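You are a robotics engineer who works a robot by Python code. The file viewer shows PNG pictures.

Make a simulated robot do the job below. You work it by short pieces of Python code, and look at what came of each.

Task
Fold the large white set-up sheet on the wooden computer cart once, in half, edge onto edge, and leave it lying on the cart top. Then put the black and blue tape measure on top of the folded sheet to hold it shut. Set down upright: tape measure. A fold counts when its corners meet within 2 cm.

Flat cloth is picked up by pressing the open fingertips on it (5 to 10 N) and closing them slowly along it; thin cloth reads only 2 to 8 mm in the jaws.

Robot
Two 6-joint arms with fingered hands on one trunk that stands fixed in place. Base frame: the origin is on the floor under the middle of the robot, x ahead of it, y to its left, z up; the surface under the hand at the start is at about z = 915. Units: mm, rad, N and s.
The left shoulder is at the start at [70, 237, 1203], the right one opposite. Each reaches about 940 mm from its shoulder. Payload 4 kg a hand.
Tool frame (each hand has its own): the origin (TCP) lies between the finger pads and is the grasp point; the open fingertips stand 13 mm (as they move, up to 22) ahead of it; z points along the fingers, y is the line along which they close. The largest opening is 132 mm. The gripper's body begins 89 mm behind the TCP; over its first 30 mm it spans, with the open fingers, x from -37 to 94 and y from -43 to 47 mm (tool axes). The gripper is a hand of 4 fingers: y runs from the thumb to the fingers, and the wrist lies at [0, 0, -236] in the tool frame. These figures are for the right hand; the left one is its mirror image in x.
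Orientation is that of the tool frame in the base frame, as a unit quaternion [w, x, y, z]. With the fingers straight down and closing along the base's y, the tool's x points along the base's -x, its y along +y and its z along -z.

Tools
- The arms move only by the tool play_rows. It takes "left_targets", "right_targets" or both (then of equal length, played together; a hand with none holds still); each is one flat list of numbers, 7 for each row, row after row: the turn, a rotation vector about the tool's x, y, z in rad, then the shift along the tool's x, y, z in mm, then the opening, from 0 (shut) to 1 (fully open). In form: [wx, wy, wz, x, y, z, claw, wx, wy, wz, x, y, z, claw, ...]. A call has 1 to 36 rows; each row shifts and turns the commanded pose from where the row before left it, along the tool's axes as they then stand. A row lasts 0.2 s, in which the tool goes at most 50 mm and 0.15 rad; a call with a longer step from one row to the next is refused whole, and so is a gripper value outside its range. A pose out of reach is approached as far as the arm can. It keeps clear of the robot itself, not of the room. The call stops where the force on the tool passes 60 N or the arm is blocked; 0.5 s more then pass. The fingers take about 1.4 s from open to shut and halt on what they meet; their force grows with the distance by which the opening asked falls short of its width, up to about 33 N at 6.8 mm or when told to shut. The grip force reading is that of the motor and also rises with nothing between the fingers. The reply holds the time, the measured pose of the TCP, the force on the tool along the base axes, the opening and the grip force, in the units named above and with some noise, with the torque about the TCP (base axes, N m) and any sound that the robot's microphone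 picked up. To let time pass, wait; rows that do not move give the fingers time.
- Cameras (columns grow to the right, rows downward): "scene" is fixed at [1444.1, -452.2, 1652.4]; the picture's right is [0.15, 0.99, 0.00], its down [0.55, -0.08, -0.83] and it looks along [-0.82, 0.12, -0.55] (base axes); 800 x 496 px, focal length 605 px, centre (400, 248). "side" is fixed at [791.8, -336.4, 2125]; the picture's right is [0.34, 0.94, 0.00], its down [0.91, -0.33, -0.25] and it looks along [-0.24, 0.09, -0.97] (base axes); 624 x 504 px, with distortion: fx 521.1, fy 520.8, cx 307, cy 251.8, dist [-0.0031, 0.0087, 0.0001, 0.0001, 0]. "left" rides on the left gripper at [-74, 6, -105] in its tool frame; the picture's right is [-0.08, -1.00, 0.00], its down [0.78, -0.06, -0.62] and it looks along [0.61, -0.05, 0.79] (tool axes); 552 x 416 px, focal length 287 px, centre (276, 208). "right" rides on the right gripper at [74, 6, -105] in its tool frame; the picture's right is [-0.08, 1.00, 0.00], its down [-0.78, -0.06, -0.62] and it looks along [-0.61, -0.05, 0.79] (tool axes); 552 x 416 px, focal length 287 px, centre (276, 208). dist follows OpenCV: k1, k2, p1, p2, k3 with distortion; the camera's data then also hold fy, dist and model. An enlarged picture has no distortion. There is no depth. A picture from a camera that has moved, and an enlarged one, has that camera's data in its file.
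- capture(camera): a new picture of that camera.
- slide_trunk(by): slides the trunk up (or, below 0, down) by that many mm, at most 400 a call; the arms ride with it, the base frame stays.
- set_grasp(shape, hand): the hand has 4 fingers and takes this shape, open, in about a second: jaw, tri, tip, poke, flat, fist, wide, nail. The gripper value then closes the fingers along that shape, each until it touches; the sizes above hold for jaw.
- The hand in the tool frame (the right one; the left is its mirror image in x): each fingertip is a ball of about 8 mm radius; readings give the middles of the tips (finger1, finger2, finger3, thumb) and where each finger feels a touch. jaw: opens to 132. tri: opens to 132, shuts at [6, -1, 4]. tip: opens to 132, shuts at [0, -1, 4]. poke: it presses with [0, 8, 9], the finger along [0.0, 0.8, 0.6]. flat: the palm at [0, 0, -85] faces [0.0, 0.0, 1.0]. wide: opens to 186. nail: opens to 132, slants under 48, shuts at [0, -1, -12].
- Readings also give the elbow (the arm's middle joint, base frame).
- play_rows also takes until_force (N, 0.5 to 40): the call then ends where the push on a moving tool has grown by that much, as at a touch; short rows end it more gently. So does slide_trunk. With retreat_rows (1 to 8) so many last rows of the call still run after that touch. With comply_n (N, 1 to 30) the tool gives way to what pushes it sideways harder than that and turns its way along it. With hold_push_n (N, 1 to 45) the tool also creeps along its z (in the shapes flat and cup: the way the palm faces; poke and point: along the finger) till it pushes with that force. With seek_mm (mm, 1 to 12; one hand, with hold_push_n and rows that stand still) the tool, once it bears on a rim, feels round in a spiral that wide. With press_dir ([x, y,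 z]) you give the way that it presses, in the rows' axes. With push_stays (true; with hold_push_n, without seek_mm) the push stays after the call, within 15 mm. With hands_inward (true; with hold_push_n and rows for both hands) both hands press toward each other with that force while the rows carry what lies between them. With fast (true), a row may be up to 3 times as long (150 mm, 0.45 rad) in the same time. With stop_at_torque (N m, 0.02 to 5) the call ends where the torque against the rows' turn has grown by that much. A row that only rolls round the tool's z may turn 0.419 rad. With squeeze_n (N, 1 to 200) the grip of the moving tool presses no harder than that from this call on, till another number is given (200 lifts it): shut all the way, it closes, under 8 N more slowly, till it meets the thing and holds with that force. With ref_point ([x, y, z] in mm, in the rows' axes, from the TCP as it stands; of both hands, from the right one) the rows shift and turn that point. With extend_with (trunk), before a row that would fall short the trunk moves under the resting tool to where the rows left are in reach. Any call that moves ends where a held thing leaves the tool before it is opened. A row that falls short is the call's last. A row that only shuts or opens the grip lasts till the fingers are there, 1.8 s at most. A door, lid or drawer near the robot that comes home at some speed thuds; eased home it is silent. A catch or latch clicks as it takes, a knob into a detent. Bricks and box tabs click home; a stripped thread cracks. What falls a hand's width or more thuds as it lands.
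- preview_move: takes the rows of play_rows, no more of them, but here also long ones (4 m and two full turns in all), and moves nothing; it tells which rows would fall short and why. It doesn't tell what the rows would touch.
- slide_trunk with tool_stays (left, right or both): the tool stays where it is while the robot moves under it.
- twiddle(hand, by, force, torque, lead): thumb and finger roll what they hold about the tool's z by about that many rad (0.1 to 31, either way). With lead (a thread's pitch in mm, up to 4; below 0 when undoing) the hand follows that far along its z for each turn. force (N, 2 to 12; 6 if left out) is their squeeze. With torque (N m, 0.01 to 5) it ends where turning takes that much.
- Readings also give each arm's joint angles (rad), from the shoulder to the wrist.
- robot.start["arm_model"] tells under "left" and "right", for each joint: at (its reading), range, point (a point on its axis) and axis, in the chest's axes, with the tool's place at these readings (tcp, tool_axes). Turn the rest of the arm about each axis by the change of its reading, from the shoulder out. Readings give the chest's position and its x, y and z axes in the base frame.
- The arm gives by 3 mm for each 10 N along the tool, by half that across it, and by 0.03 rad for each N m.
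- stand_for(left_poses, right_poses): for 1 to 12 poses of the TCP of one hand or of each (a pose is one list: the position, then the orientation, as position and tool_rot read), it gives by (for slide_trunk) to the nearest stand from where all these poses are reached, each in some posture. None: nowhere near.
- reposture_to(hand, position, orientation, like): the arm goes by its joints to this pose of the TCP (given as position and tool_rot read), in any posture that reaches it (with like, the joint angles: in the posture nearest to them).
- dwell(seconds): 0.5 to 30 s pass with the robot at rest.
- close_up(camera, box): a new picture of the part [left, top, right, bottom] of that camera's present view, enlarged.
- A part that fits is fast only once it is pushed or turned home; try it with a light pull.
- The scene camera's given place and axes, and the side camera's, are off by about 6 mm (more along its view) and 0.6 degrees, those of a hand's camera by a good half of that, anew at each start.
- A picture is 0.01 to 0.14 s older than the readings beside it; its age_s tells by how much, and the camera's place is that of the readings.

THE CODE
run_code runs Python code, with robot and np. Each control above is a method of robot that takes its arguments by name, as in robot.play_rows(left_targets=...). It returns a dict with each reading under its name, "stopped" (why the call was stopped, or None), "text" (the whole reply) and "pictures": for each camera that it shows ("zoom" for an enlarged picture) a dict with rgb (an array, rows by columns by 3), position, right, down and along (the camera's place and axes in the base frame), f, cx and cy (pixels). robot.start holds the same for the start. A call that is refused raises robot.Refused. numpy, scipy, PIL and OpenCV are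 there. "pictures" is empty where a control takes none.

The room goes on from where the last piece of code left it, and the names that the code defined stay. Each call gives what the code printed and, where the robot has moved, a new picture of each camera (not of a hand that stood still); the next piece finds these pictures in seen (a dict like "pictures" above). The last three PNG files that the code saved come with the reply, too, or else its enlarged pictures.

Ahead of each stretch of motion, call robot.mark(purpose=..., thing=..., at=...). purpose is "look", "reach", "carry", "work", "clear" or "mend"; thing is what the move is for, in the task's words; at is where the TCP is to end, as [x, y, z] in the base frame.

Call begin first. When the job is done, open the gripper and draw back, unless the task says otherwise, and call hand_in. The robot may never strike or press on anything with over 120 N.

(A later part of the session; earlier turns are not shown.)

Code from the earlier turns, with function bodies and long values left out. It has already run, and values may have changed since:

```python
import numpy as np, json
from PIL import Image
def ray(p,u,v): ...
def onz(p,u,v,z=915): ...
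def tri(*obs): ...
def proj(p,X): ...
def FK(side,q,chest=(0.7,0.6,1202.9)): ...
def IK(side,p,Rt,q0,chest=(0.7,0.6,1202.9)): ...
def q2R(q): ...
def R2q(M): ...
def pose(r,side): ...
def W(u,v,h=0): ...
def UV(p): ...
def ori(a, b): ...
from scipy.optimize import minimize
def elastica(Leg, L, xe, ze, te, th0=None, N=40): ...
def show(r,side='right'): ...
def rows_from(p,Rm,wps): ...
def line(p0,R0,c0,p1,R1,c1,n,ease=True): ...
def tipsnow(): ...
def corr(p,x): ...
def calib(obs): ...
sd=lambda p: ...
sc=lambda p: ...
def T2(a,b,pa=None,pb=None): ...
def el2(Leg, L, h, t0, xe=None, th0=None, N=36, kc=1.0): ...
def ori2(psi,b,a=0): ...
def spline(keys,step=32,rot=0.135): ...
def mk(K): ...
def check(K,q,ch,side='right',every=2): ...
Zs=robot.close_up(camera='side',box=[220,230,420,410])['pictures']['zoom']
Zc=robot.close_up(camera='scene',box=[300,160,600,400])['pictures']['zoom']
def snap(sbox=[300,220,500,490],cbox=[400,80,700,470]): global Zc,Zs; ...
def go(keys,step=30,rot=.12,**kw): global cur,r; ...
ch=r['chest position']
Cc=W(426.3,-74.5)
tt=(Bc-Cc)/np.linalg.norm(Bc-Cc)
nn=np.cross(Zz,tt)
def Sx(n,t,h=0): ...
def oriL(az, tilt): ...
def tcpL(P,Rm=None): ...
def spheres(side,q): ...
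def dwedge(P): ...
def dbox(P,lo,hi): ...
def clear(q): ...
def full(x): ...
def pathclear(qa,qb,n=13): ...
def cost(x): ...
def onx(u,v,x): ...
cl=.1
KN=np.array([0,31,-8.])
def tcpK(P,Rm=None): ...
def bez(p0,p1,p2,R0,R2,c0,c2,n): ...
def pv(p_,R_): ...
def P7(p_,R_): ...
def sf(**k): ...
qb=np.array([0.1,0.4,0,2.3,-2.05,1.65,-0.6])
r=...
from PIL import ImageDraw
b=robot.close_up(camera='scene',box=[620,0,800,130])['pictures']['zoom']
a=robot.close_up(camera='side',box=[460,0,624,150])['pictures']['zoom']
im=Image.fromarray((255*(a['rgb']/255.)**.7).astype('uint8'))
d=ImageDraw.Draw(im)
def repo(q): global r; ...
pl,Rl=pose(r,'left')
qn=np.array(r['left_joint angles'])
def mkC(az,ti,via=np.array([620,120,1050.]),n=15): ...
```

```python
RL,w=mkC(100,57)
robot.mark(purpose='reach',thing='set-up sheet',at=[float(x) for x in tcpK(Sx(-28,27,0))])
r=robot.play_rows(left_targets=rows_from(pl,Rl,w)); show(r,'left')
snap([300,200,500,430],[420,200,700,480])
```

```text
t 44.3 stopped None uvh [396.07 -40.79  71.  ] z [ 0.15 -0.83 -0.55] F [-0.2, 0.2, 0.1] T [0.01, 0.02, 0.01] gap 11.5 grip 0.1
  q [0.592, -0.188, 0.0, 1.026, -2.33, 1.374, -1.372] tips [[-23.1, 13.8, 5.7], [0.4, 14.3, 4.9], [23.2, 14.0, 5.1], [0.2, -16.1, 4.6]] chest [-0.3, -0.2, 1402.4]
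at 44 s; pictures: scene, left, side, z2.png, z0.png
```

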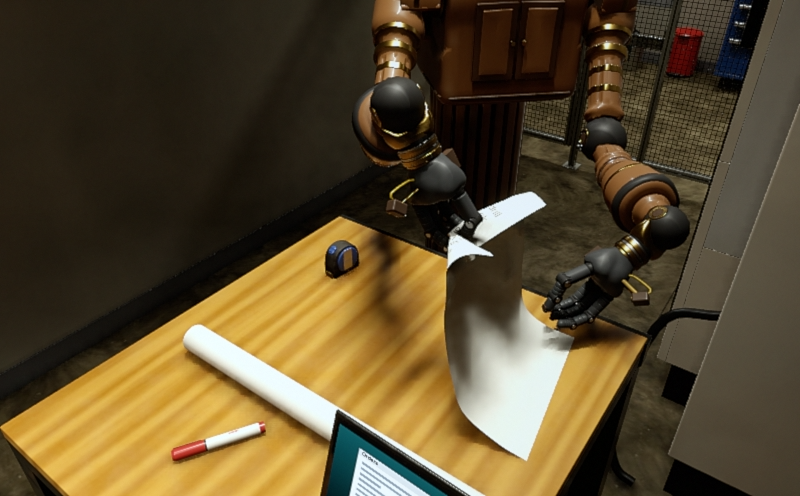

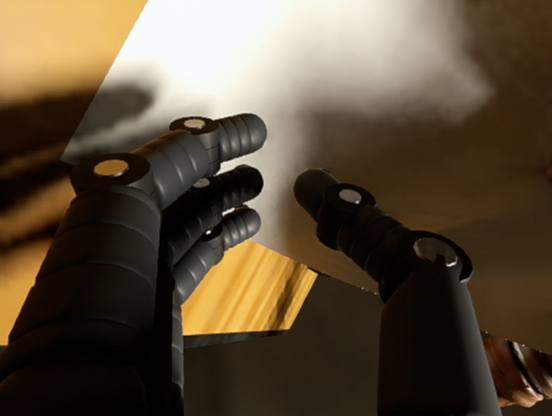

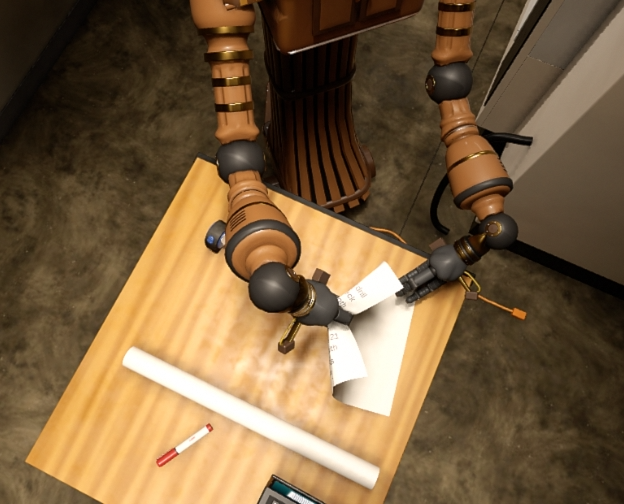

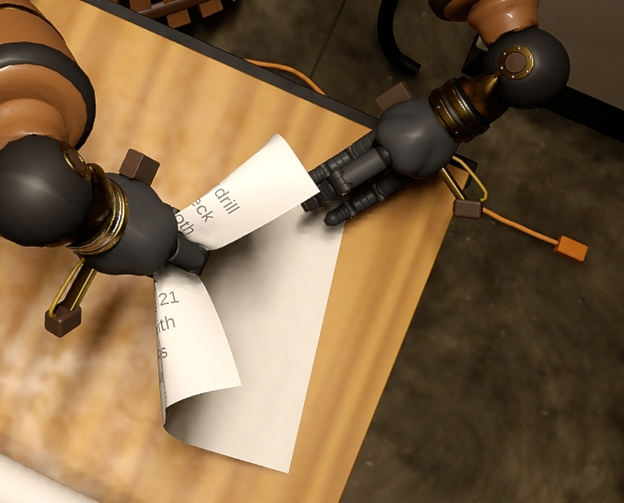

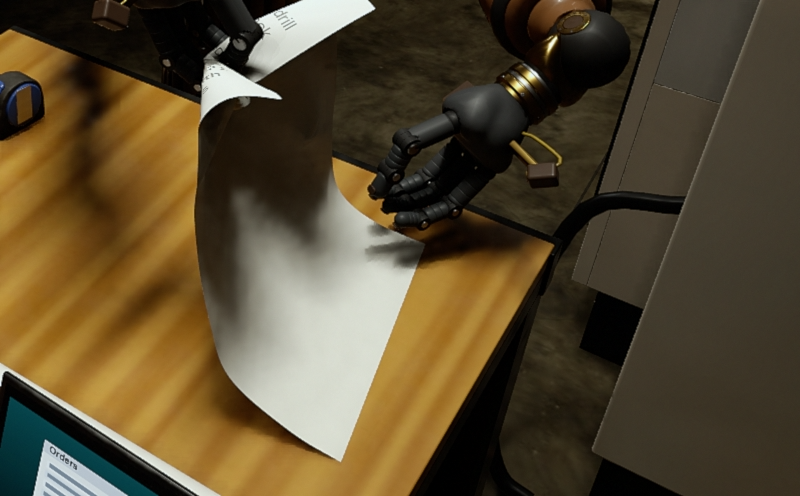

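```python
def NT(p): d=np.array(p)-Cc; return np.array([d@nn,d@tt,p[2]-915])
HL=seen['left']; c1=onz(HL,61,160); print('C by left cam',NT(c1),'edge',NT(onz(HL,148,0)),'scene',NT(onz(sc(Zc),425,243)),'B',NT(onz(sc(Zc),341,462)),NT(onz(sd(Zs),289,473)))
pl,Rl=pose(r,'left')
off=(c1-Cc)*[.5,.5,0]
wps=[(tcpK(Sx(n,t,h))+off,RL,cl) for n,t,h in [(-21,19,29),(-26,24,18),(-28,26,9)]+[(-28,26,h) for h in (5,2,-1,-4,-7,-10)]]
robot.mark(purpose='work',thing='set-up sheet',at=[float(x) for x in tcpK(Sx(-28,26,0))])
r=robot.play_rows(left_targets=rows_from(pl,Rl,wps),until_force=4); show(r,'left'); print(r['text'][:900])
pl,Rl=pose(r,'left'); print('knuckle',NT(pl+Rl@KN))
```

```text
C by left cam [9.85 2.16 0.  ] edge [ 9.22 76.32  0.  ] scene [ 2.38 -0.11  0.  ] B [  0.83 298.29   0.  ] [  2.16 298.33   0.  ]
t 47.5 stopped stopped in row 9 (left hand): the force on the tool changed by as much as was asked; the commanded pose now lies on the row's line, as far along as the tool got uvh [396.67 -25.57  28.7 ] z [ 0.15 -0.82 -0.55] F [0.3, -0.3, 1.6] T [0.04, 0.0, -0.05] gap 12.4 grip 0.0
  q [0.668, -0.188, 0.0, 0.771, -2.29, 1.243, -1.499] tips [[-23.1, 13.8, 5.7], [0.4, 14.3, 4.9], [23.2, 14.0, 5.1], [0.2, -16.1, 4.6]] chest [-0.6, -0.3, 1402.4]
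t: 47.5
left_position: [679.1, -75.0, 943.7]
left_tool_rot: [0.041, -0.078, 0.876, -0.474]
left_wrist_force: [0.3, -0.3, 1.6]
left_wrist_torque: [0.04, 0.0, -0.05]
left_finger_gap: 12.4
left_grip_force: 0.0
left_shape: jaw
left_fingertips: [[-23.1, 13.8, 5.7], [0.4, 14.3, 4.9], [23.2, 14.0, 5.1], [0.2, -16.1, 4.6]]
left_joint angles: [0.668, -0.188, 0.0, 0.771, -2.29, 1.243, -1.499]
left_elbow: [316.1, 170.0, 1145.8]
right_position: [684.7, -237.0, 1150.7]
right_tool_rot: [-0.238, 0.89, -0.389, 0.009]
right_wrist_force: [-0.3, -0.3, -0.4]
right_wrist_torque: [0.0, -0.01, 0.02]
right_finger_gap: 0.0
right_grip_force: 32.9
right_shape: jaw
right_fingertips: [[22.6, -8.0, -2.1], [0.1, 14.7, 8.1], [-22.7, -8.1, -1.7], [0.4, 2.6, -2.5]]
right_joint angles: [0.808, 0.22, 0.0, 1.395, -2.477, 1.962, -0.555]
right_elbow: [345.3, -314.9, 1183.0]
left joints allow a turn about the tool's z of: [1.3
knuckle [-20.24  26.93   7.13]
at 47 s; pictures: scene, left, side
```

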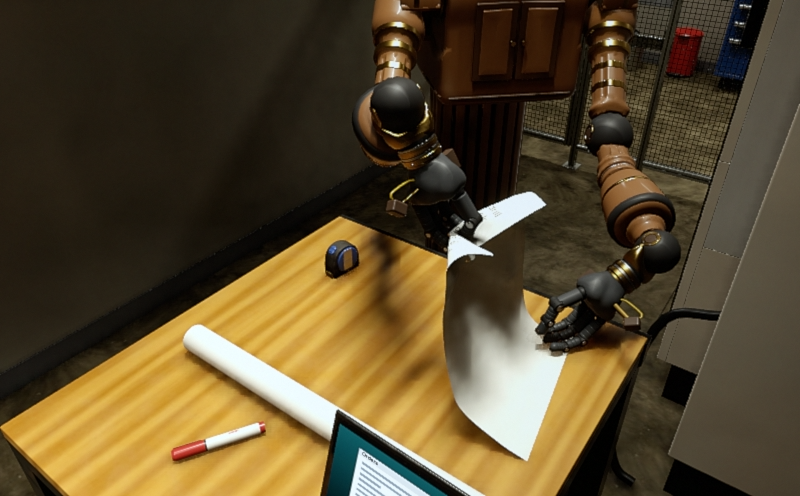

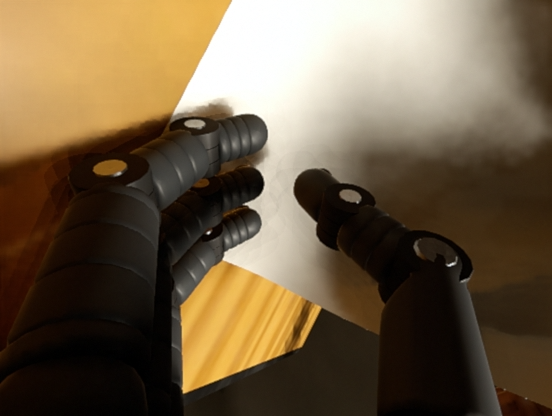

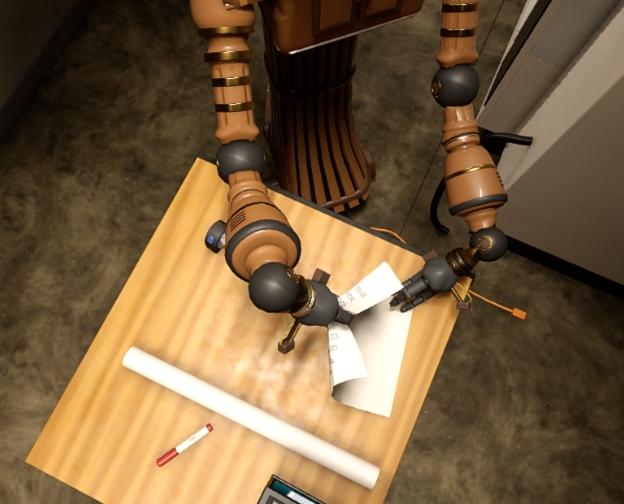

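```python
dn=[float(x) for x in Rl.T@np.array([0,0,-1.])]
r=robot.play_rows(left_targets=[0,0,0,0,0,0,cl]*3,hold_push_n=6,press_dir=dn,push_stays=True); show(r,'left')
print([l for l in r['text'].split('\n') if 'left' in l and ('touch' in l or 'mean' in l or 'feel' in l)])
p,Rm=pose(r,'right'); print('right in sheet frame',NT(p))
def uvS(n,t): x=UV(Sx(n,t)); return float(x[0]),float(x[1])
robot.mark(purpose='work',thing='set-up sheet',at=[float(x) for x in Sx(-52,149,25)])
go([(*uvS(-150,146),190,180,23,-6,0),(*uvS(-135,149),130,185,21,-3,0)],step=16,rot=.05); show(r,'left')
snap([260,200,480,440],[380,200,680,480])
```

```text
t 48.4 stopped None uvh [396.54 -25.85  28.5 ] z [ 0.15 -0.83 -0.54] F [0.9, -0.2, 4.6] T [0.11, -0.01, -0.02] gap 12.0 grip 0.1
  q [0.668, -0.188, 0.0, 0.77, -2.29, 1.243, -1.503] tips [[-23.1, 13.8, 5.7], [0.4, 14.3, 4.9], [23.2, 14.0, 5.1], [0.2, -16.1, 4.6]] chest [-1.0, -0.2, 1402.4]
['left_mean force: [-0.03, 0.39, 4.25]']
right in sheet frame [-166.46  140.86  236.9 ]
t 51.4 stopped None uvh [319.7   93.69 130.8 ] z [ 0.21  0.3  -0.93] F [1.4, -0.2, 1.9] T [0.02, 0.01, -0.03] gap 0.0 grip 33.3
  q [0.747, 0.093, 0.0, 1.222, -2.754, 1.752, -0.846] tips [[23.7, -8.7, -0.5], [0.1, 14.7, 8.1], [-23.0, -10.7, -1.9], [-0.5, 4.6, -2.0]] chest [0.0, -0.2, 1402.7]
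t 51.4 stopped None uvh [396.25 -25.44  29.1 ] z [ 0.15 -0.83 -0.54] F [0.6, -0.5, 5.8] T [0.1, 0.01, -0.05] gap 12.5 grip 0.2
  q [0.668, -0.188, 0.0, 0.771, -2.292, 1.243, -1.501] tips [[-23.0, 15.5, 5.6], [-0.5, 14.4, 4.1], [23.0, 15.0, 5.5], [0.2, -16.1, 4.6]] chest [0.0, -0.2, 1402.7]
at 52 s; pictures: scene, right, side, z2.png, z0.png
```

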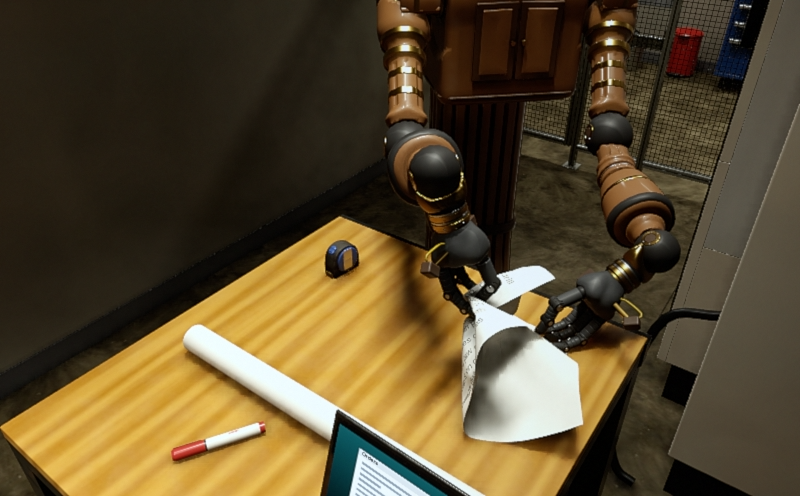

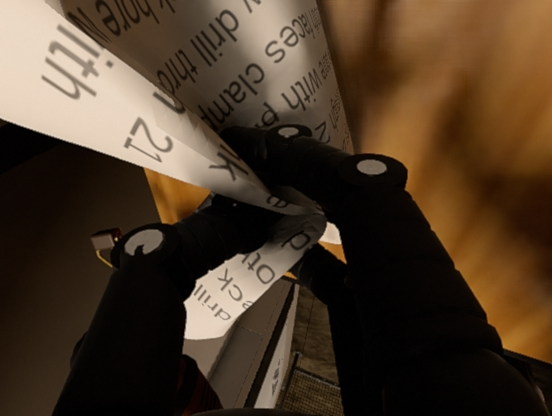

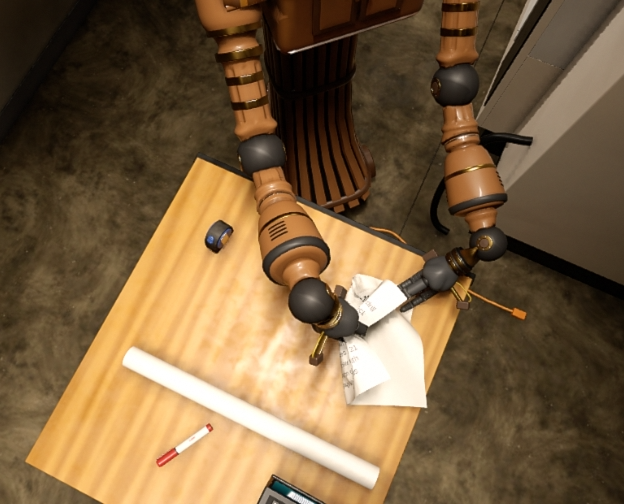

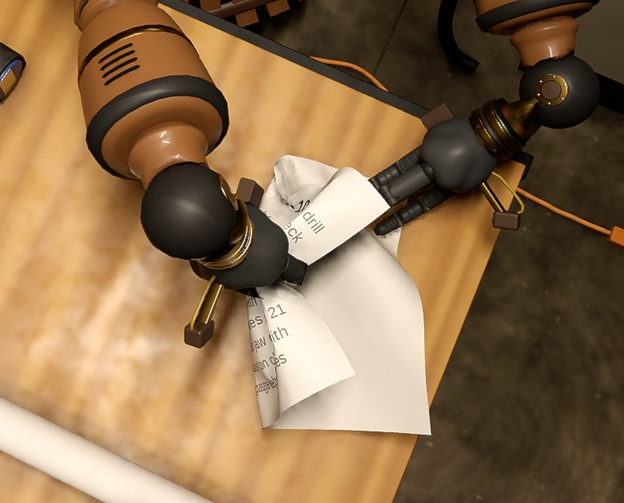

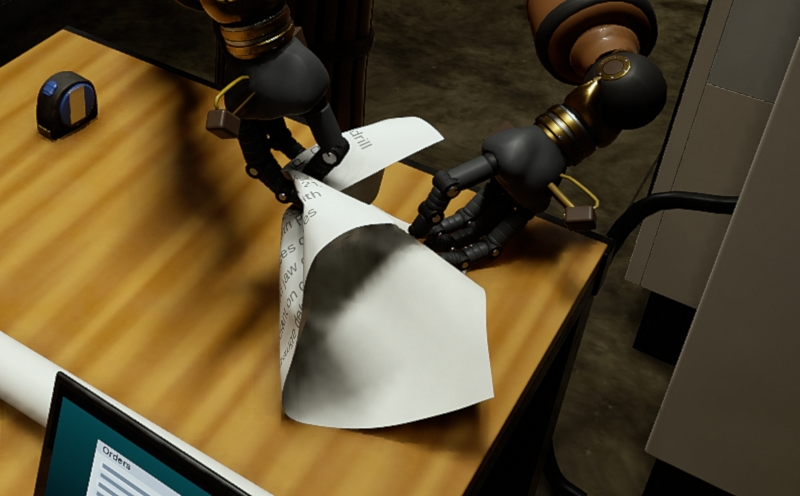

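```python
for n,a,b in [('B',(431,435),(494,397)),('hump',(424,315),(486,292)),('A',(355,374),(410,232)),('D',(390,206),(444,139))]:
    x,e=tri((sd(Zs),*a),(sc(Zc),*b)); print(n,NT(x),UV(x),e)
HL=robot.capture(camera='left')['pictures']['left']; Image.fromarray(HL['rgb']).resize((1104,832)).save('z1.png')
Zs=robot.close_up(camera='side',box=[320,260,440,420])['pictures']['zoom']; Image.fromarray(Zs['rgb']).save('z2.png')
Zc=robot.close_up(camera='scene',box=[430,250,610,450])['pictures']['zoom']; Image.fromarray(Zc['rgb']).save('z0.png')
```

```text
B [ 62.52 260.35  70.72] [529.17 172.7   70.72] [0.43 0.43]
hump [ 31.4  145.84  70.79] [480.35  64.55  70.79] [0.57 0.57]
A [-34.1  226.39 177.56] [428.4  154.44 177.56] [5.39 5.39]
D [-39.3   62.8  159.77] [397.41  -6.28 159.77] [0.66 0.66]
at 52 s; pictures: z1.png, z2.png, z0.png
```

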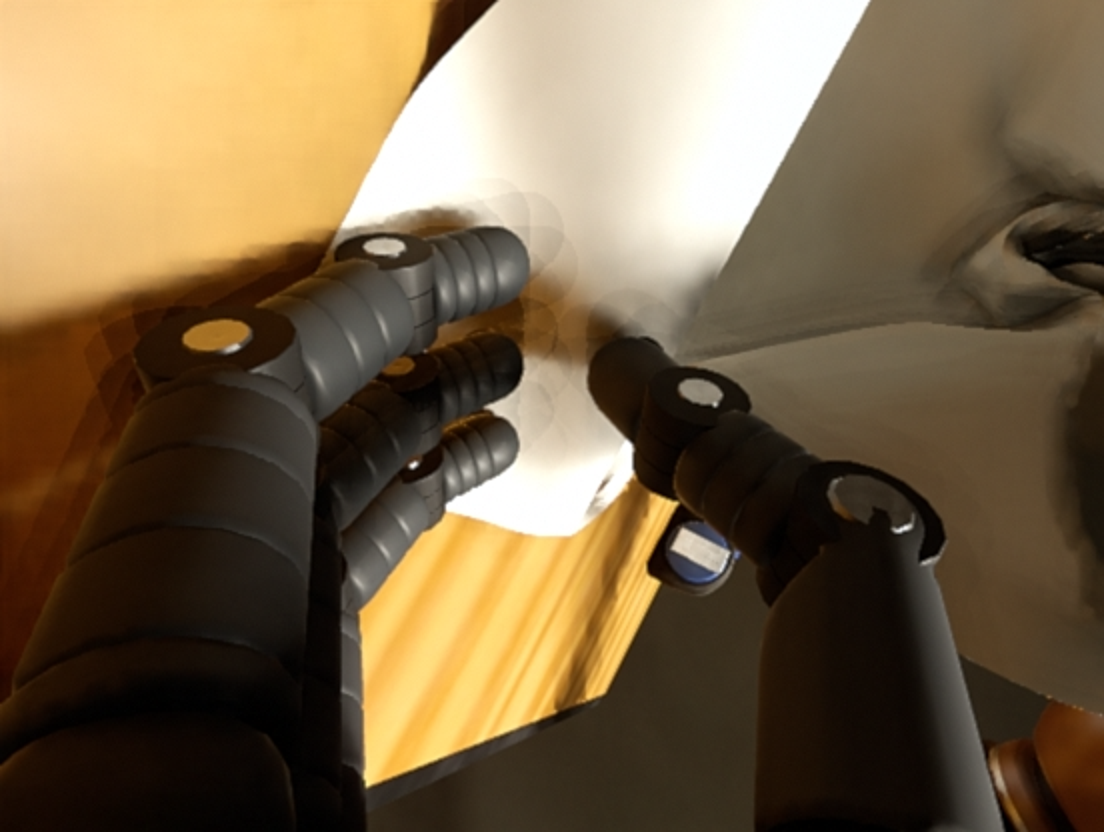

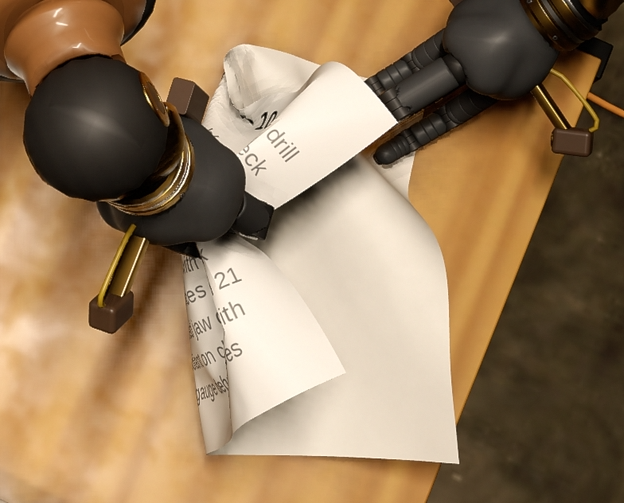

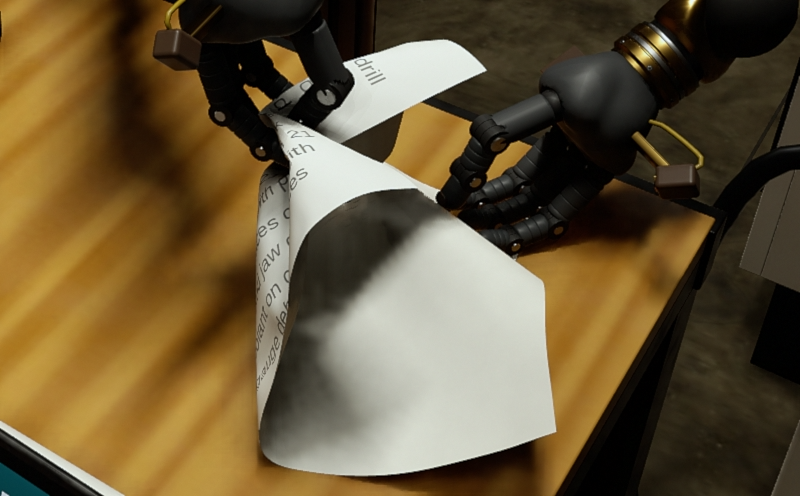

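```python
def el3(Leg,nf,hf,sf=95,th0=None,N=40,L=395.):
    # clamp at n=-25 heading -n; fingertip holds material point sf from the free edge at (nf,hf)
    ds=L/N; B=Leg**3; kp=20.; k=int(round((L-sf)/ds))
    if th0 is None: th0=np.clip(np.linspace(-1,2,N),0,1)*2.3
    def E(th):
        z=np.cumsum(np.sin(th))*ds; d=np.diff(np.r_[0,th]); pen=np.minimum(z,0)
        e=.5*B/ds*np.sum(d*d)+ds*np.sum(z)+.5*ds*kp*np.sum(pen**2)
        g=B/ds*d; g[:-1]-=B/ds*d[1:]
        g=g+np.cumsum((ds*(1+kp*pen))[::-1])[::-1]*np.cos(th)*ds
        return e/1e4,g/1e4
    m=np.arange(N)<k
    cons=[{'type':'eq','fun':lambda th:np.array([np.sum(np.cos(th)*m)*ds-(-25-nf),np.sum(np.sin(th)*m)*ds-hf])/100,'jac':lambda th:np.array([-np.sin(th)*m,np.cos(th)*m])*ds/100}]
    s=minimize(E,th0,jac=True,constraints=cons,method='SLSQP',options={'maxiter':800,'ftol':1e-10}); th=s.x
    F=np.linalg.lstsq((cons[0]['jac'](th)*100).T,E(th)[1]*1e4,rcond=None)[0]
    a=th[k]; T=np.array([np.cos(a),np.sin(a)]); Nn=np.array([-np.sin(a),np.cos(a)])
    x=-25-np.cumsum(np.cos(th))*ds; z=np.cumsum(np.sin(th))*ds
    return th,np.degrees(a),(F@T)/(F@Nn),F@Nn,x,z
for Leg in [120,160]:
  print(Leg)
  for nf,hf in [(-145,200),(-145,160),(-145,125),(-110,160),(-110,125),(-130,100),(-130,70),(-110,70),(-95,70),(-95,40),(-95,10)]:
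    th,a,mu,Fn,x,z=el3(Leg,nf,hf); print('  tip',nf,hf,'tangent',round(a),'mu',round(mu,2),'Fn',round(Fn),'apex',round(x.min()),'top',round(z.max()),'edge',round(x[-1]),round(z[-1]))
```

```text
120
  tip -145 200 tangent 111 mu 3.42 Fn 53 apex -165 top 291 edge -108 291
  tip -145 160 tangent 131 mu 0.79 Fn 115 apex -184 top 232 edge -77 232
  tip -145 125 tangent 152 mu 0.13 Fn 240 apex -199 top 167 edge -56 167
  tip -110 160 tangent 146 mu 1.25 Fn 76 apex -170 top 211 edge -25 211
  tip -110 125 tangent 165 mu 0.3 Fn 175 apex -183 top 144 edge -13 144
  tip -130 100 tangent 174 mu 0.11 Fn 332 apex -200 top 103 edge -31 103
  tip -130 70 tangent 196 mu 0.18 Fn 502 apex -205 top 75 edge -37 37
  tip -110 70 tangent 201 mu 0.23 Fn 404 apex -194 top 79 edge -20 29
  tip -95 70 tangent 204 mu 0.25 Fn 342 apex -185 top 82 edge -8 24
  tip -95 40 tangent 212 mu 0.3 Fn 681 apex -187 top 66 edge -5 -1
  tip -95 10 tangent 206 mu 0.18 Fn 1450 apex -186 top 53 edge 2 0
160
  tip -145 200 tangent 111 mu 0.11 Fn 276 apex -166 top 292 edge -109 292
  tip -145 160 tangent 129 mu -0.18 Fn 505 apex -184 top 235 edge -81 235
  tip -145 125 tangent 149 mu -0.16 Fn 862 apex -199 top 174 edge -59 174
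  tip -110 160 tangent 144 mu -0.06 Fn 466 apex -171 top 216 edge -29 216
  tip -110 125 tangent 163 mu -0.04 Fn 735 apex -183 top 152 edge -15 152
  tip -130 100 tangent 171 mu -0.02 Fn 1107 apex -200 top 112 edge -32 112
  tip -130 70 tangent 193 mu 0.13 Fn 1502 apex -205 top 75 edge -34 45
  tip -110 70 tangent 199 mu 0.18 Fn 1260 apex -194 top 78 edge -17 36
  tip -95 70 tangent 202 mu 0.21 Fn 1110 apex -185 top 82 edge -5 30
  tip -95 40 tangent 212 mu 0.3 Fn 1775 apex -186 top 66 edge -6 -1
  tip -95 10 tangent 206 mu 0.19 Fn 3471 apex -186 top 53 edge 2 0
at 52 s; pictures: none, as the robot has not moved
```

```python
p,Rm=pose(r,'right'); R1=ori2(187,21,-2)
wps=line(p,Rm,0.0,Sx(-120,149,132),R1,0.5,9,ease=False)
wps=[(a,b,c) for (a,b,_),c in zip(wps,[.07,.12,.17,.22,.28,.34,.40,.45,.5])]
r=robot.play_rows(right_targets=rows_from(p,Rm,wps)+[0,0,0,0,0,0,.5]*2); show(r); show(r,'left'); cur=(*uvS(-120,149),132,187,21,-2,.5)
snap([260,200,480,440],[380,220,680,480])
```

```text
t 54.2 stopped None uvh [329.57  91.7  130.8 ] z [ 0.22  0.28 -0.93] F [-0.6, 0.0, 1.3] T [0.01, 0.01, 0.01] gap 67.9 grip 0.2
  q [0.754, 0.068, 0.0, 1.213, -2.791, 1.733, -0.878] tips [[23.3, 39.3, 5.2], [0.0, 39.9, 5.4], [-23.3, 40.0, 5.2], [-0.5, -47.1, 3.2]] chest [-0.2, -0.2, 1402.7]
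t 54.2 stopped None uvh [396.53 -25.71  28.6 ] z [ 0.15 -0.83 -0.54] F [0.3, 0.0, 6.0] T [0.14, 0.04, 0.04] gap 12.3 grip 0.0
  q [0.67, -0.188, 0.0, 0.766, -2.29, 1.241, -1.503] tips [[-22.7, 14.2, 4.8], [-0.3, 13.9, 5.2], [23.3, 13.9, 6.2], [0.2, -16.1, 4.6]] chest [-0.2, -0.2, 1402.7]
at 54 s; pictures: scene, right, side, z2.png, z0.png
```

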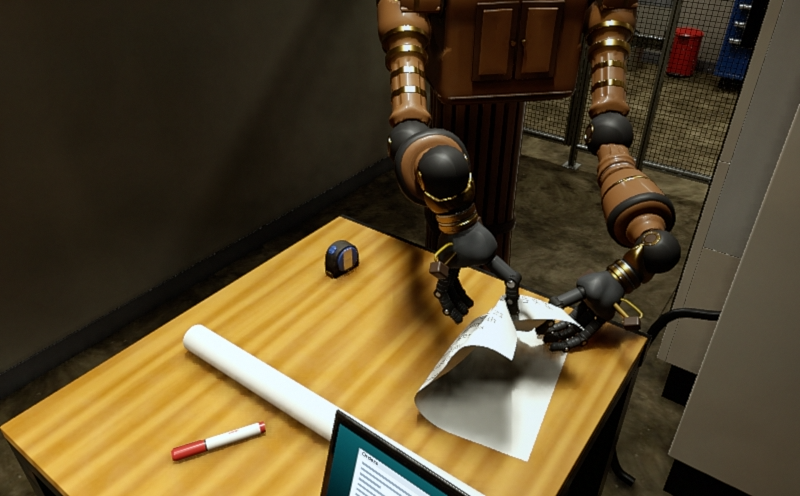

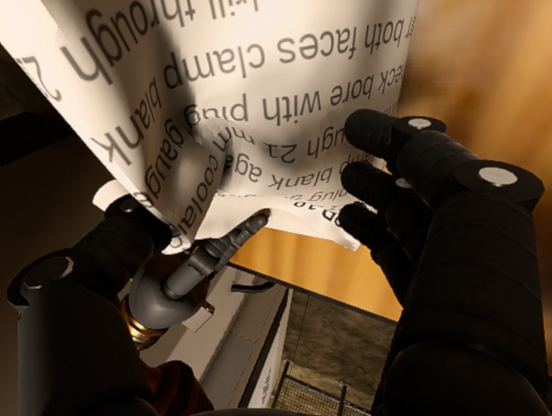

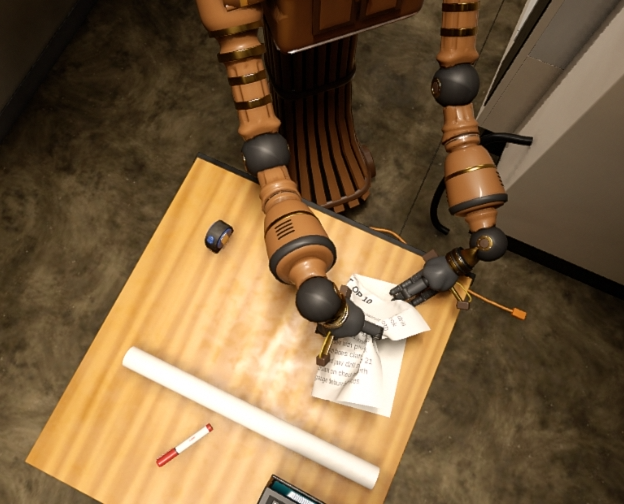

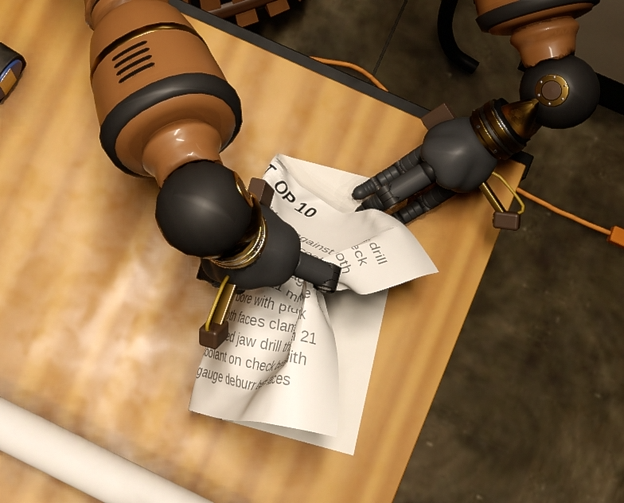

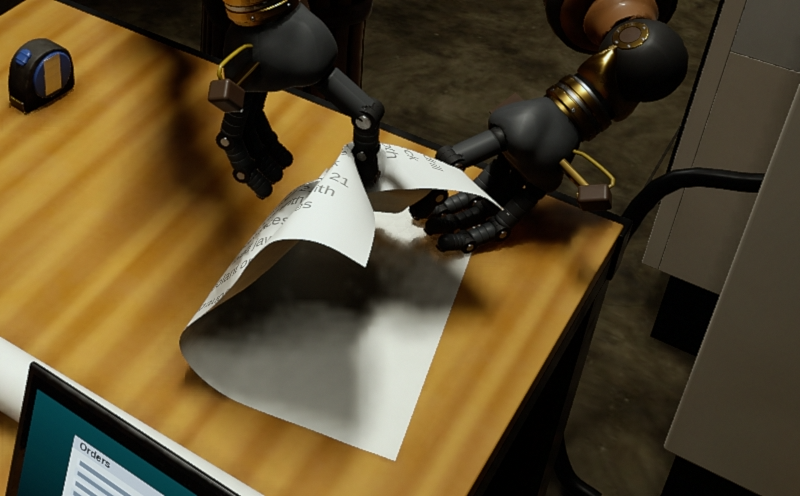

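```python
for n,a,b in [('B',(353,455),(395,460)),('A',(338,437),(365,267)),('D',(439,273),(502,209))]:
    x,e=tri((sd(Zs),*a),(sc(Zc),*b)); print(n,NT(x),e)
p,Rm=pose(r,'right'); print([NT(p+Rm@np.array(t)) for t in r['right_fingertips']])
HL=robot.capture(camera='left')['pictures']['left']; Image.fromarray(HL['rgb']).resize((1104,832)).save('z1.png')
Zs=robot.close_up(camera='side',box=[305,260,445,425])['pictures']['zoom']; Image.fromarray(Zs['rgb']).save('z2.png')
Zc=robot.close_up(camera='scene',box=[405,270,605,470])['pictures']['zoom']; Image.fromarray(Zc['rgb']).save('z0.png')
```

```text
B [  2.25 299.93   2.06] [0.15 0.15]
A [-42.24 286.8  170.87] [1.21 1.21]
D [ 26.92 107.02 111.13] [3.36 3.36]
[array([-157.3 ,  171.23,  112.06]), array([-157.06,  147.93,  111.42]), array([-156.49,  124.63,  111.34]), array([-76.67, 149.6 , 144.73])]
at 54 s; pictures: z1.png, z2.png, z0.png
```

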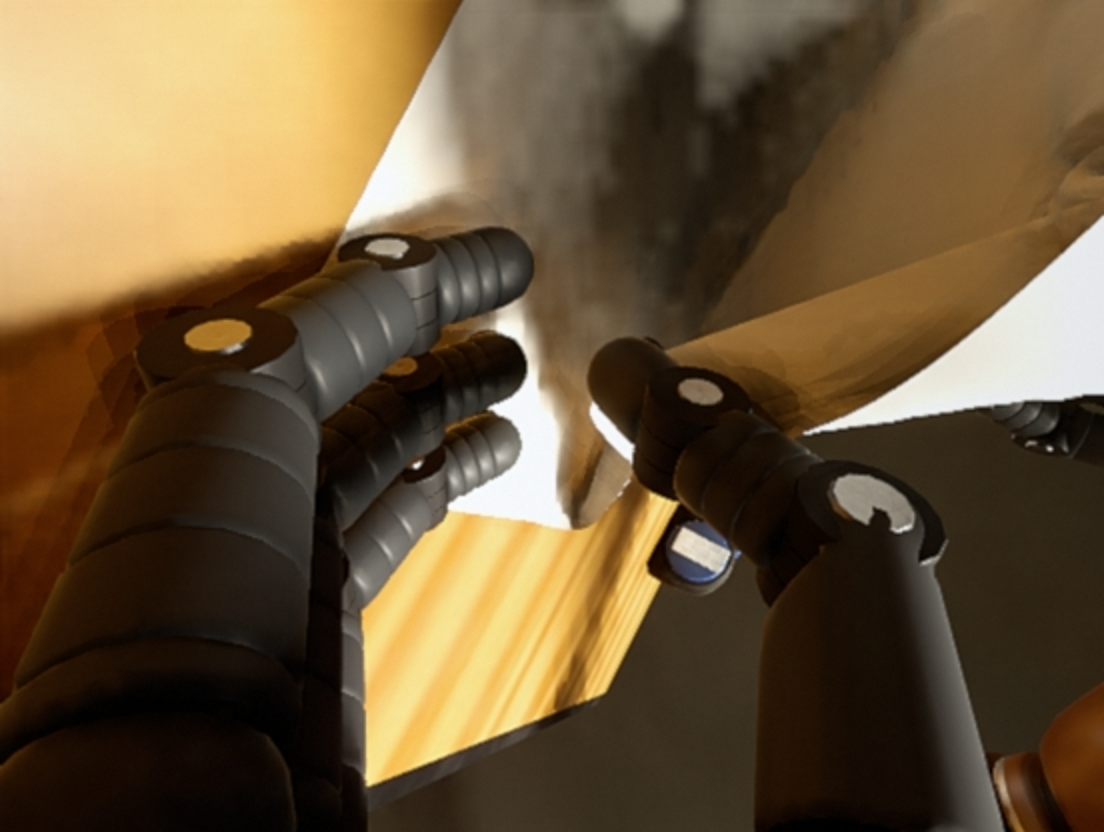

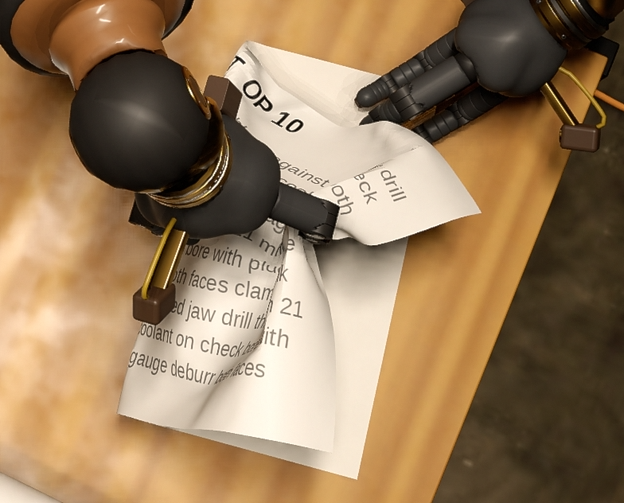

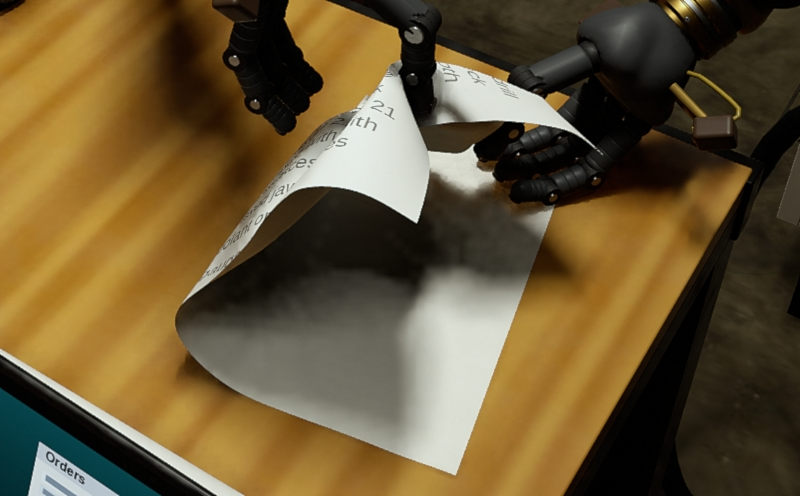

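```python
HR=robot.capture(camera='right')['pictures']['right']; Image.fromarray(HR['rgb']).resize((1104,832)).save('z1.png')
for z in [915,930,945]:
    print(z,'C-side bend',NT(onz(sd(Zs),248,42,z)),NT(onz(HL,287,264,z)),NT(onz(HR,357,249,z)),'B-side',NT(onz(sd(Zs),119,413,z+20)),NT(onz(sc(Zc),176,320,z+20)))
x,e=tri((sd(Zs),119,413),(sc(Zc),176,320)); print(NT(x),e)
x,e=tri((sd(Zs),248,42),(HL,287,264),(HR,357,249)); print(NT(x),e)
pl,Rl=pose(r,'left'); print([NT(pl+Rl@np.array(t)) for t in r['left_fingertips']],NT(pl+Rl@np.array([0,-31,-12])),NT(pl+Rl@np.array([0,-53,-40])))
a=robot.close_up(camera='right',box=[80,150,400,310])['pictures']['zoom']; Image.fromarray(a['rgb']).resize((1104,832)).save('z0.png')
a=robot.close_up(camera='side',box=[335,265,435,345])['pictures']['zoom']; Image.fromarray(a['rgb']).save('z2.png')
```

```text
915 C-side bend [-150.88    3.48    0.  ] [-197.7    1.8    0. ] [-146.7    -5.27    0.  ] B-side [-176.82  299.63   20.  ] [-187.25  279.78   20.  ]
930 C-side bend [-151.36    7.     15.  ] [-146.07    7.67   15.  ] [-148.02    9.67   15.  ] B-side [-176.98  299.48   35.  ] [-181.59  292.44   35.  ]
945 C-side bend [-151.84   10.51   30.  ] [-94.44  13.54  30.  ] [-149.34   24.61   30.  ] B-side [-177.14  299.33   50.  ] [-175.93  305.1    50.  ]
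[-177.66  299.65   43.87] [0.64 0.64]
[-149.64    7.26   13.59] [1.78 0.36 1.92]
[array([-18.46,  56.93,  14.06]), array([-34.62,  41.41,  14.11]), array([-51.86,  25.28,  13.58]), array([-46.19,  52.24,  39.59])] [-41.92  48.3   61.13] [-33.76  40.21  94.84]
at 54 s; pictures: z1.png, z0.png, z2.png
```

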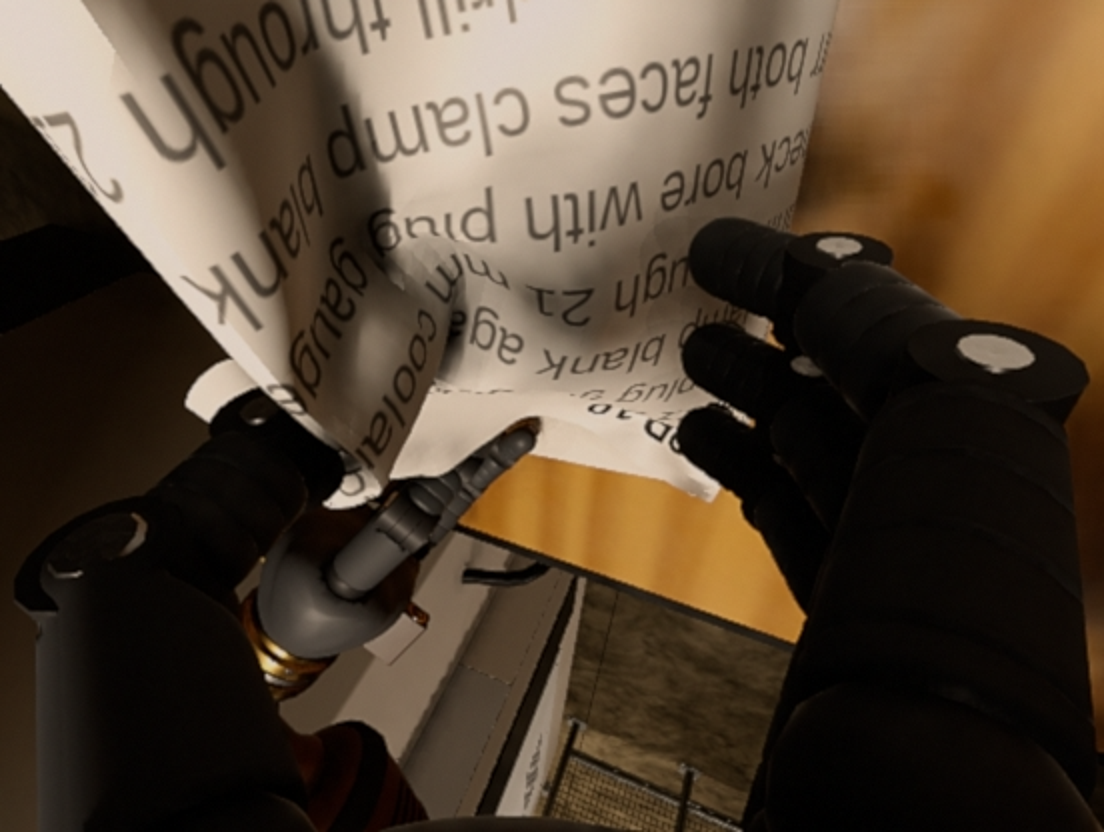

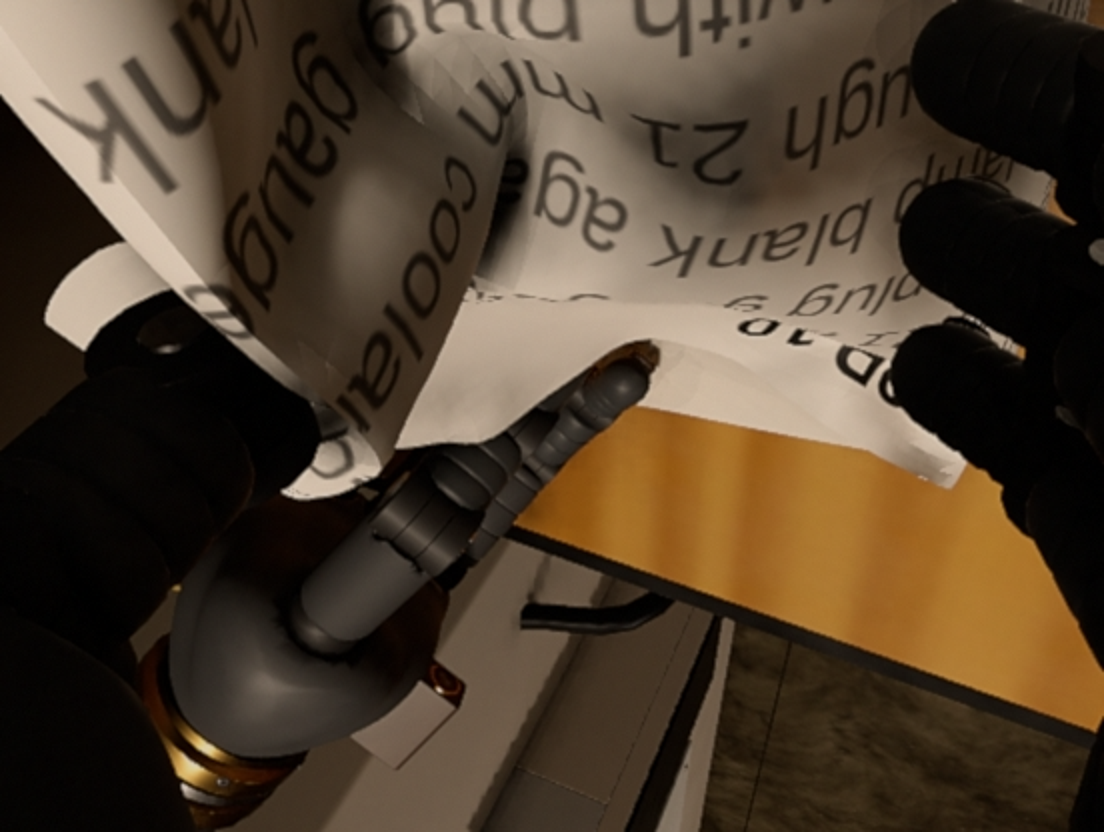

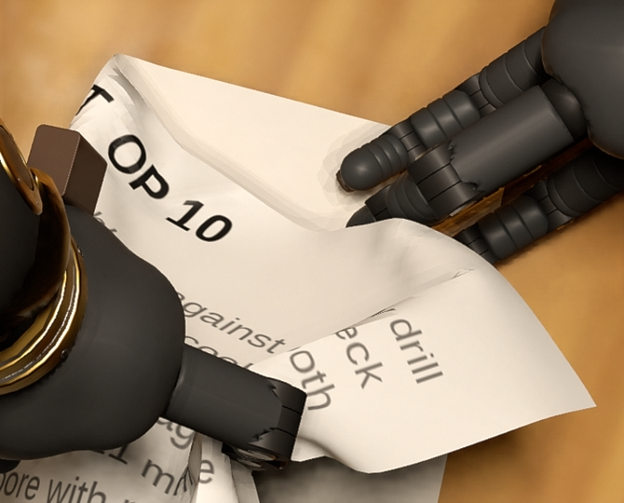

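```python
p,Rm=pose(r,'right'); R1=ori2(188,24,-2)
f1=Sx(-152,149,112); p1=f1-R1@np.array([0,74,5.]); print(NT(p1),IK('right',p1,R1,r['right_joint angles'],ch))
wps=line(p,Rm,0.5,p1,R1,1.0,7,ease=False)
r=robot.play_rows(right_targets=rows_from(p,Rm,wps)+[0,0,0,0,0,0,1]*2); show(r); show(r,'left')
snap([290,240,470,440],[390,240,650,480])
```

```text
[-86.45 149.24 146.7 ] (array([ 0.8 ,  0.03,  0.  ,  1.15, -2.79,  1.68, -0.88]), np.float64(1.6044190652335108e-12))
t 56.2 stopped None uvh [363.63  86.34 145.1 ] z [ 0.26  0.31 -0.92] F [0.0, -1.0, -0.1] T [-0.05, -0.02, 0.0] gap 131.8 grip 0.1
  q [0.801, 0.023, 0.0, 1.162, -2.805, 1.689, -0.874] tips [[23.1, 73.7, 5.4], [-0.1, 74.1, 4.8], [-22.9, 73.5, 5.1], [-0.4, -76.2, 3.8]] chest [-0.2, -0.2, 1402.7]
t 56.2 stopped None uvh [396.53 -25.57  28.8 ] z [ 0.15 -0.82 -0.55] F [-0.2, -1.0, 6.1] T [0.16, 0.08, 0.0] gap 12.1 grip 0.0
  q [0.672, -0.188, 0.0, 0.766, -2.29, 1.241, -1.501] tips [[-22.7, 14.2, 4.8], [-0.6, 14.5, 5.9], [23.3, 15.4, 5.4], [0.2, -16.1, 4.6]] chest [-0.2, -0.2, 1402.7]
at 56 s; pictures: scene, right, side, z2.png, z0.png
```

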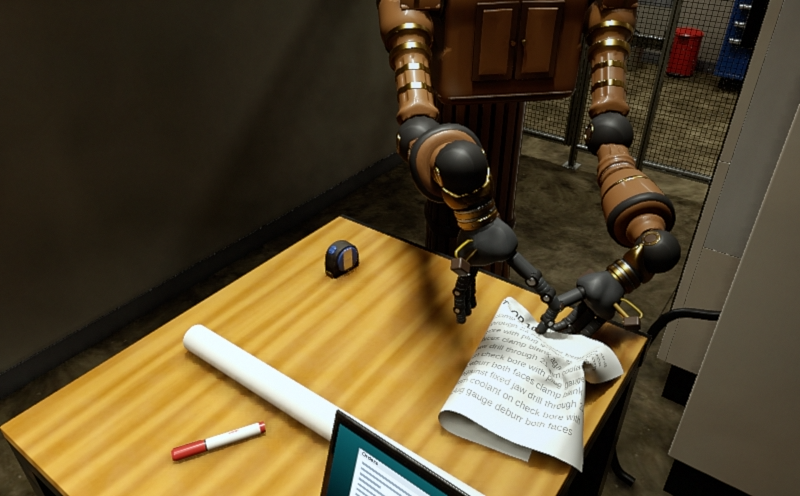

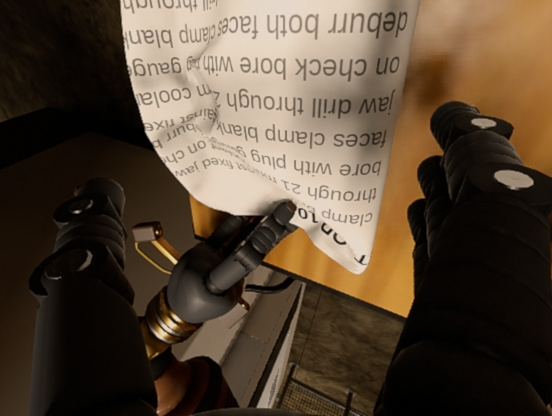

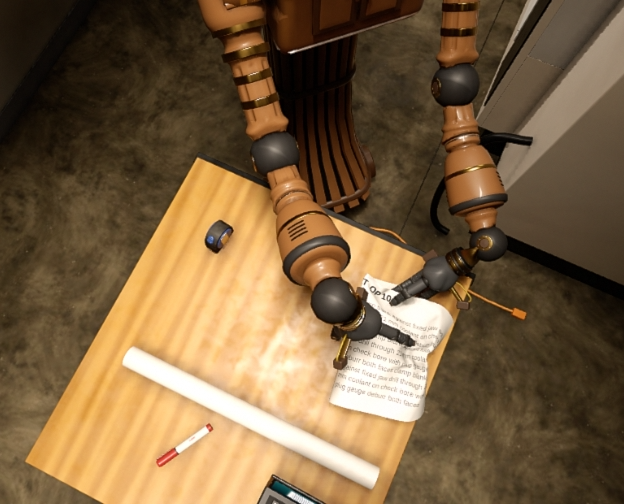

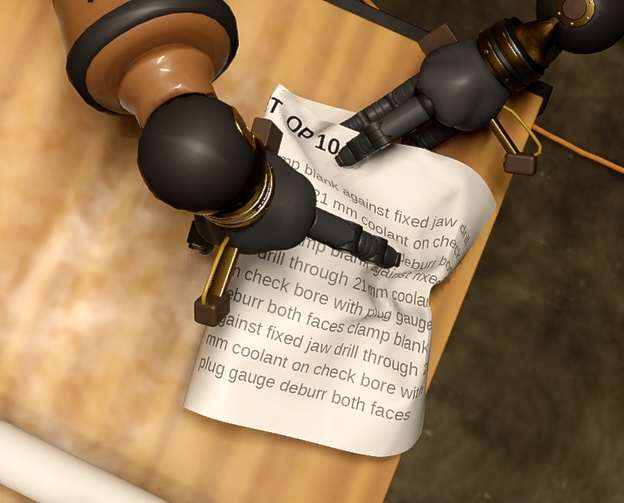

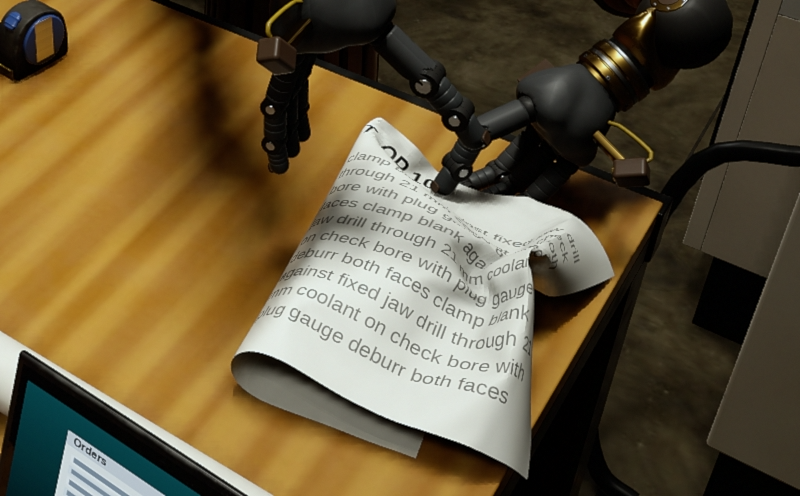

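```python
for n,a,b in [('A',(421,440),(528,480)),('D',(496,205),(613,279)),('apexB',(184,408),(233,362)),('kinkC',(278,84),(379,118)),('mid edge',(431,287),(530,255))]:
    x,e=tri((sd(Zs),*a),(sc(Zc),*b)); print(n,NT(x),UV(x),e)
print('B',NT(onz(sc(Zc),416,457)),'A on table',NT(onz(sc(Zc),528,480)),'D on table',NT(onz(sc(Zc),613,279)))
HL=robot.capture(camera='left')['pictures']['left']; Image.fromarray(HL['rgb']).resize((1104,832)).save('z1.png')
Zs=robot.close_up(camera='side',box=[320,265,470,430])['pictures']['zoom']; Image.fromarray(Zs['rgb']).save('z2.png')
Zc=robot.close_up(camera='scene',box=[430,285,640,480])['pictures']['zoom']; Image.fromarray(Zc['rgb']).save('z0.png')
```

```text
A [ 76.42 275.86  -8.15] [545.35 185.82  -8.15] [0.39 0.39]
D [98.92 53.85 -3.89] [532.49 -36.95  -3.89] [0.96 0.96]
apexB [-136.32  303.38   32.78] [339.63 246.61  32.78] [0.33 0.33]
kinkC [-123.79    7.39   53.76] [305.24 -47.64  53.76] [1.61 1.61]
mid edge [ 38.08 153.32  83.24] [488.13  70.87  83.24] [1.02 1.02]
B [  2.36 298.14   0.  ] A on table [ 76.87 282.36  -0.  ] D on table [97.94 58.72  0.  ]
at 56 s; pictures: z1.png, z2.png, z0.png
```

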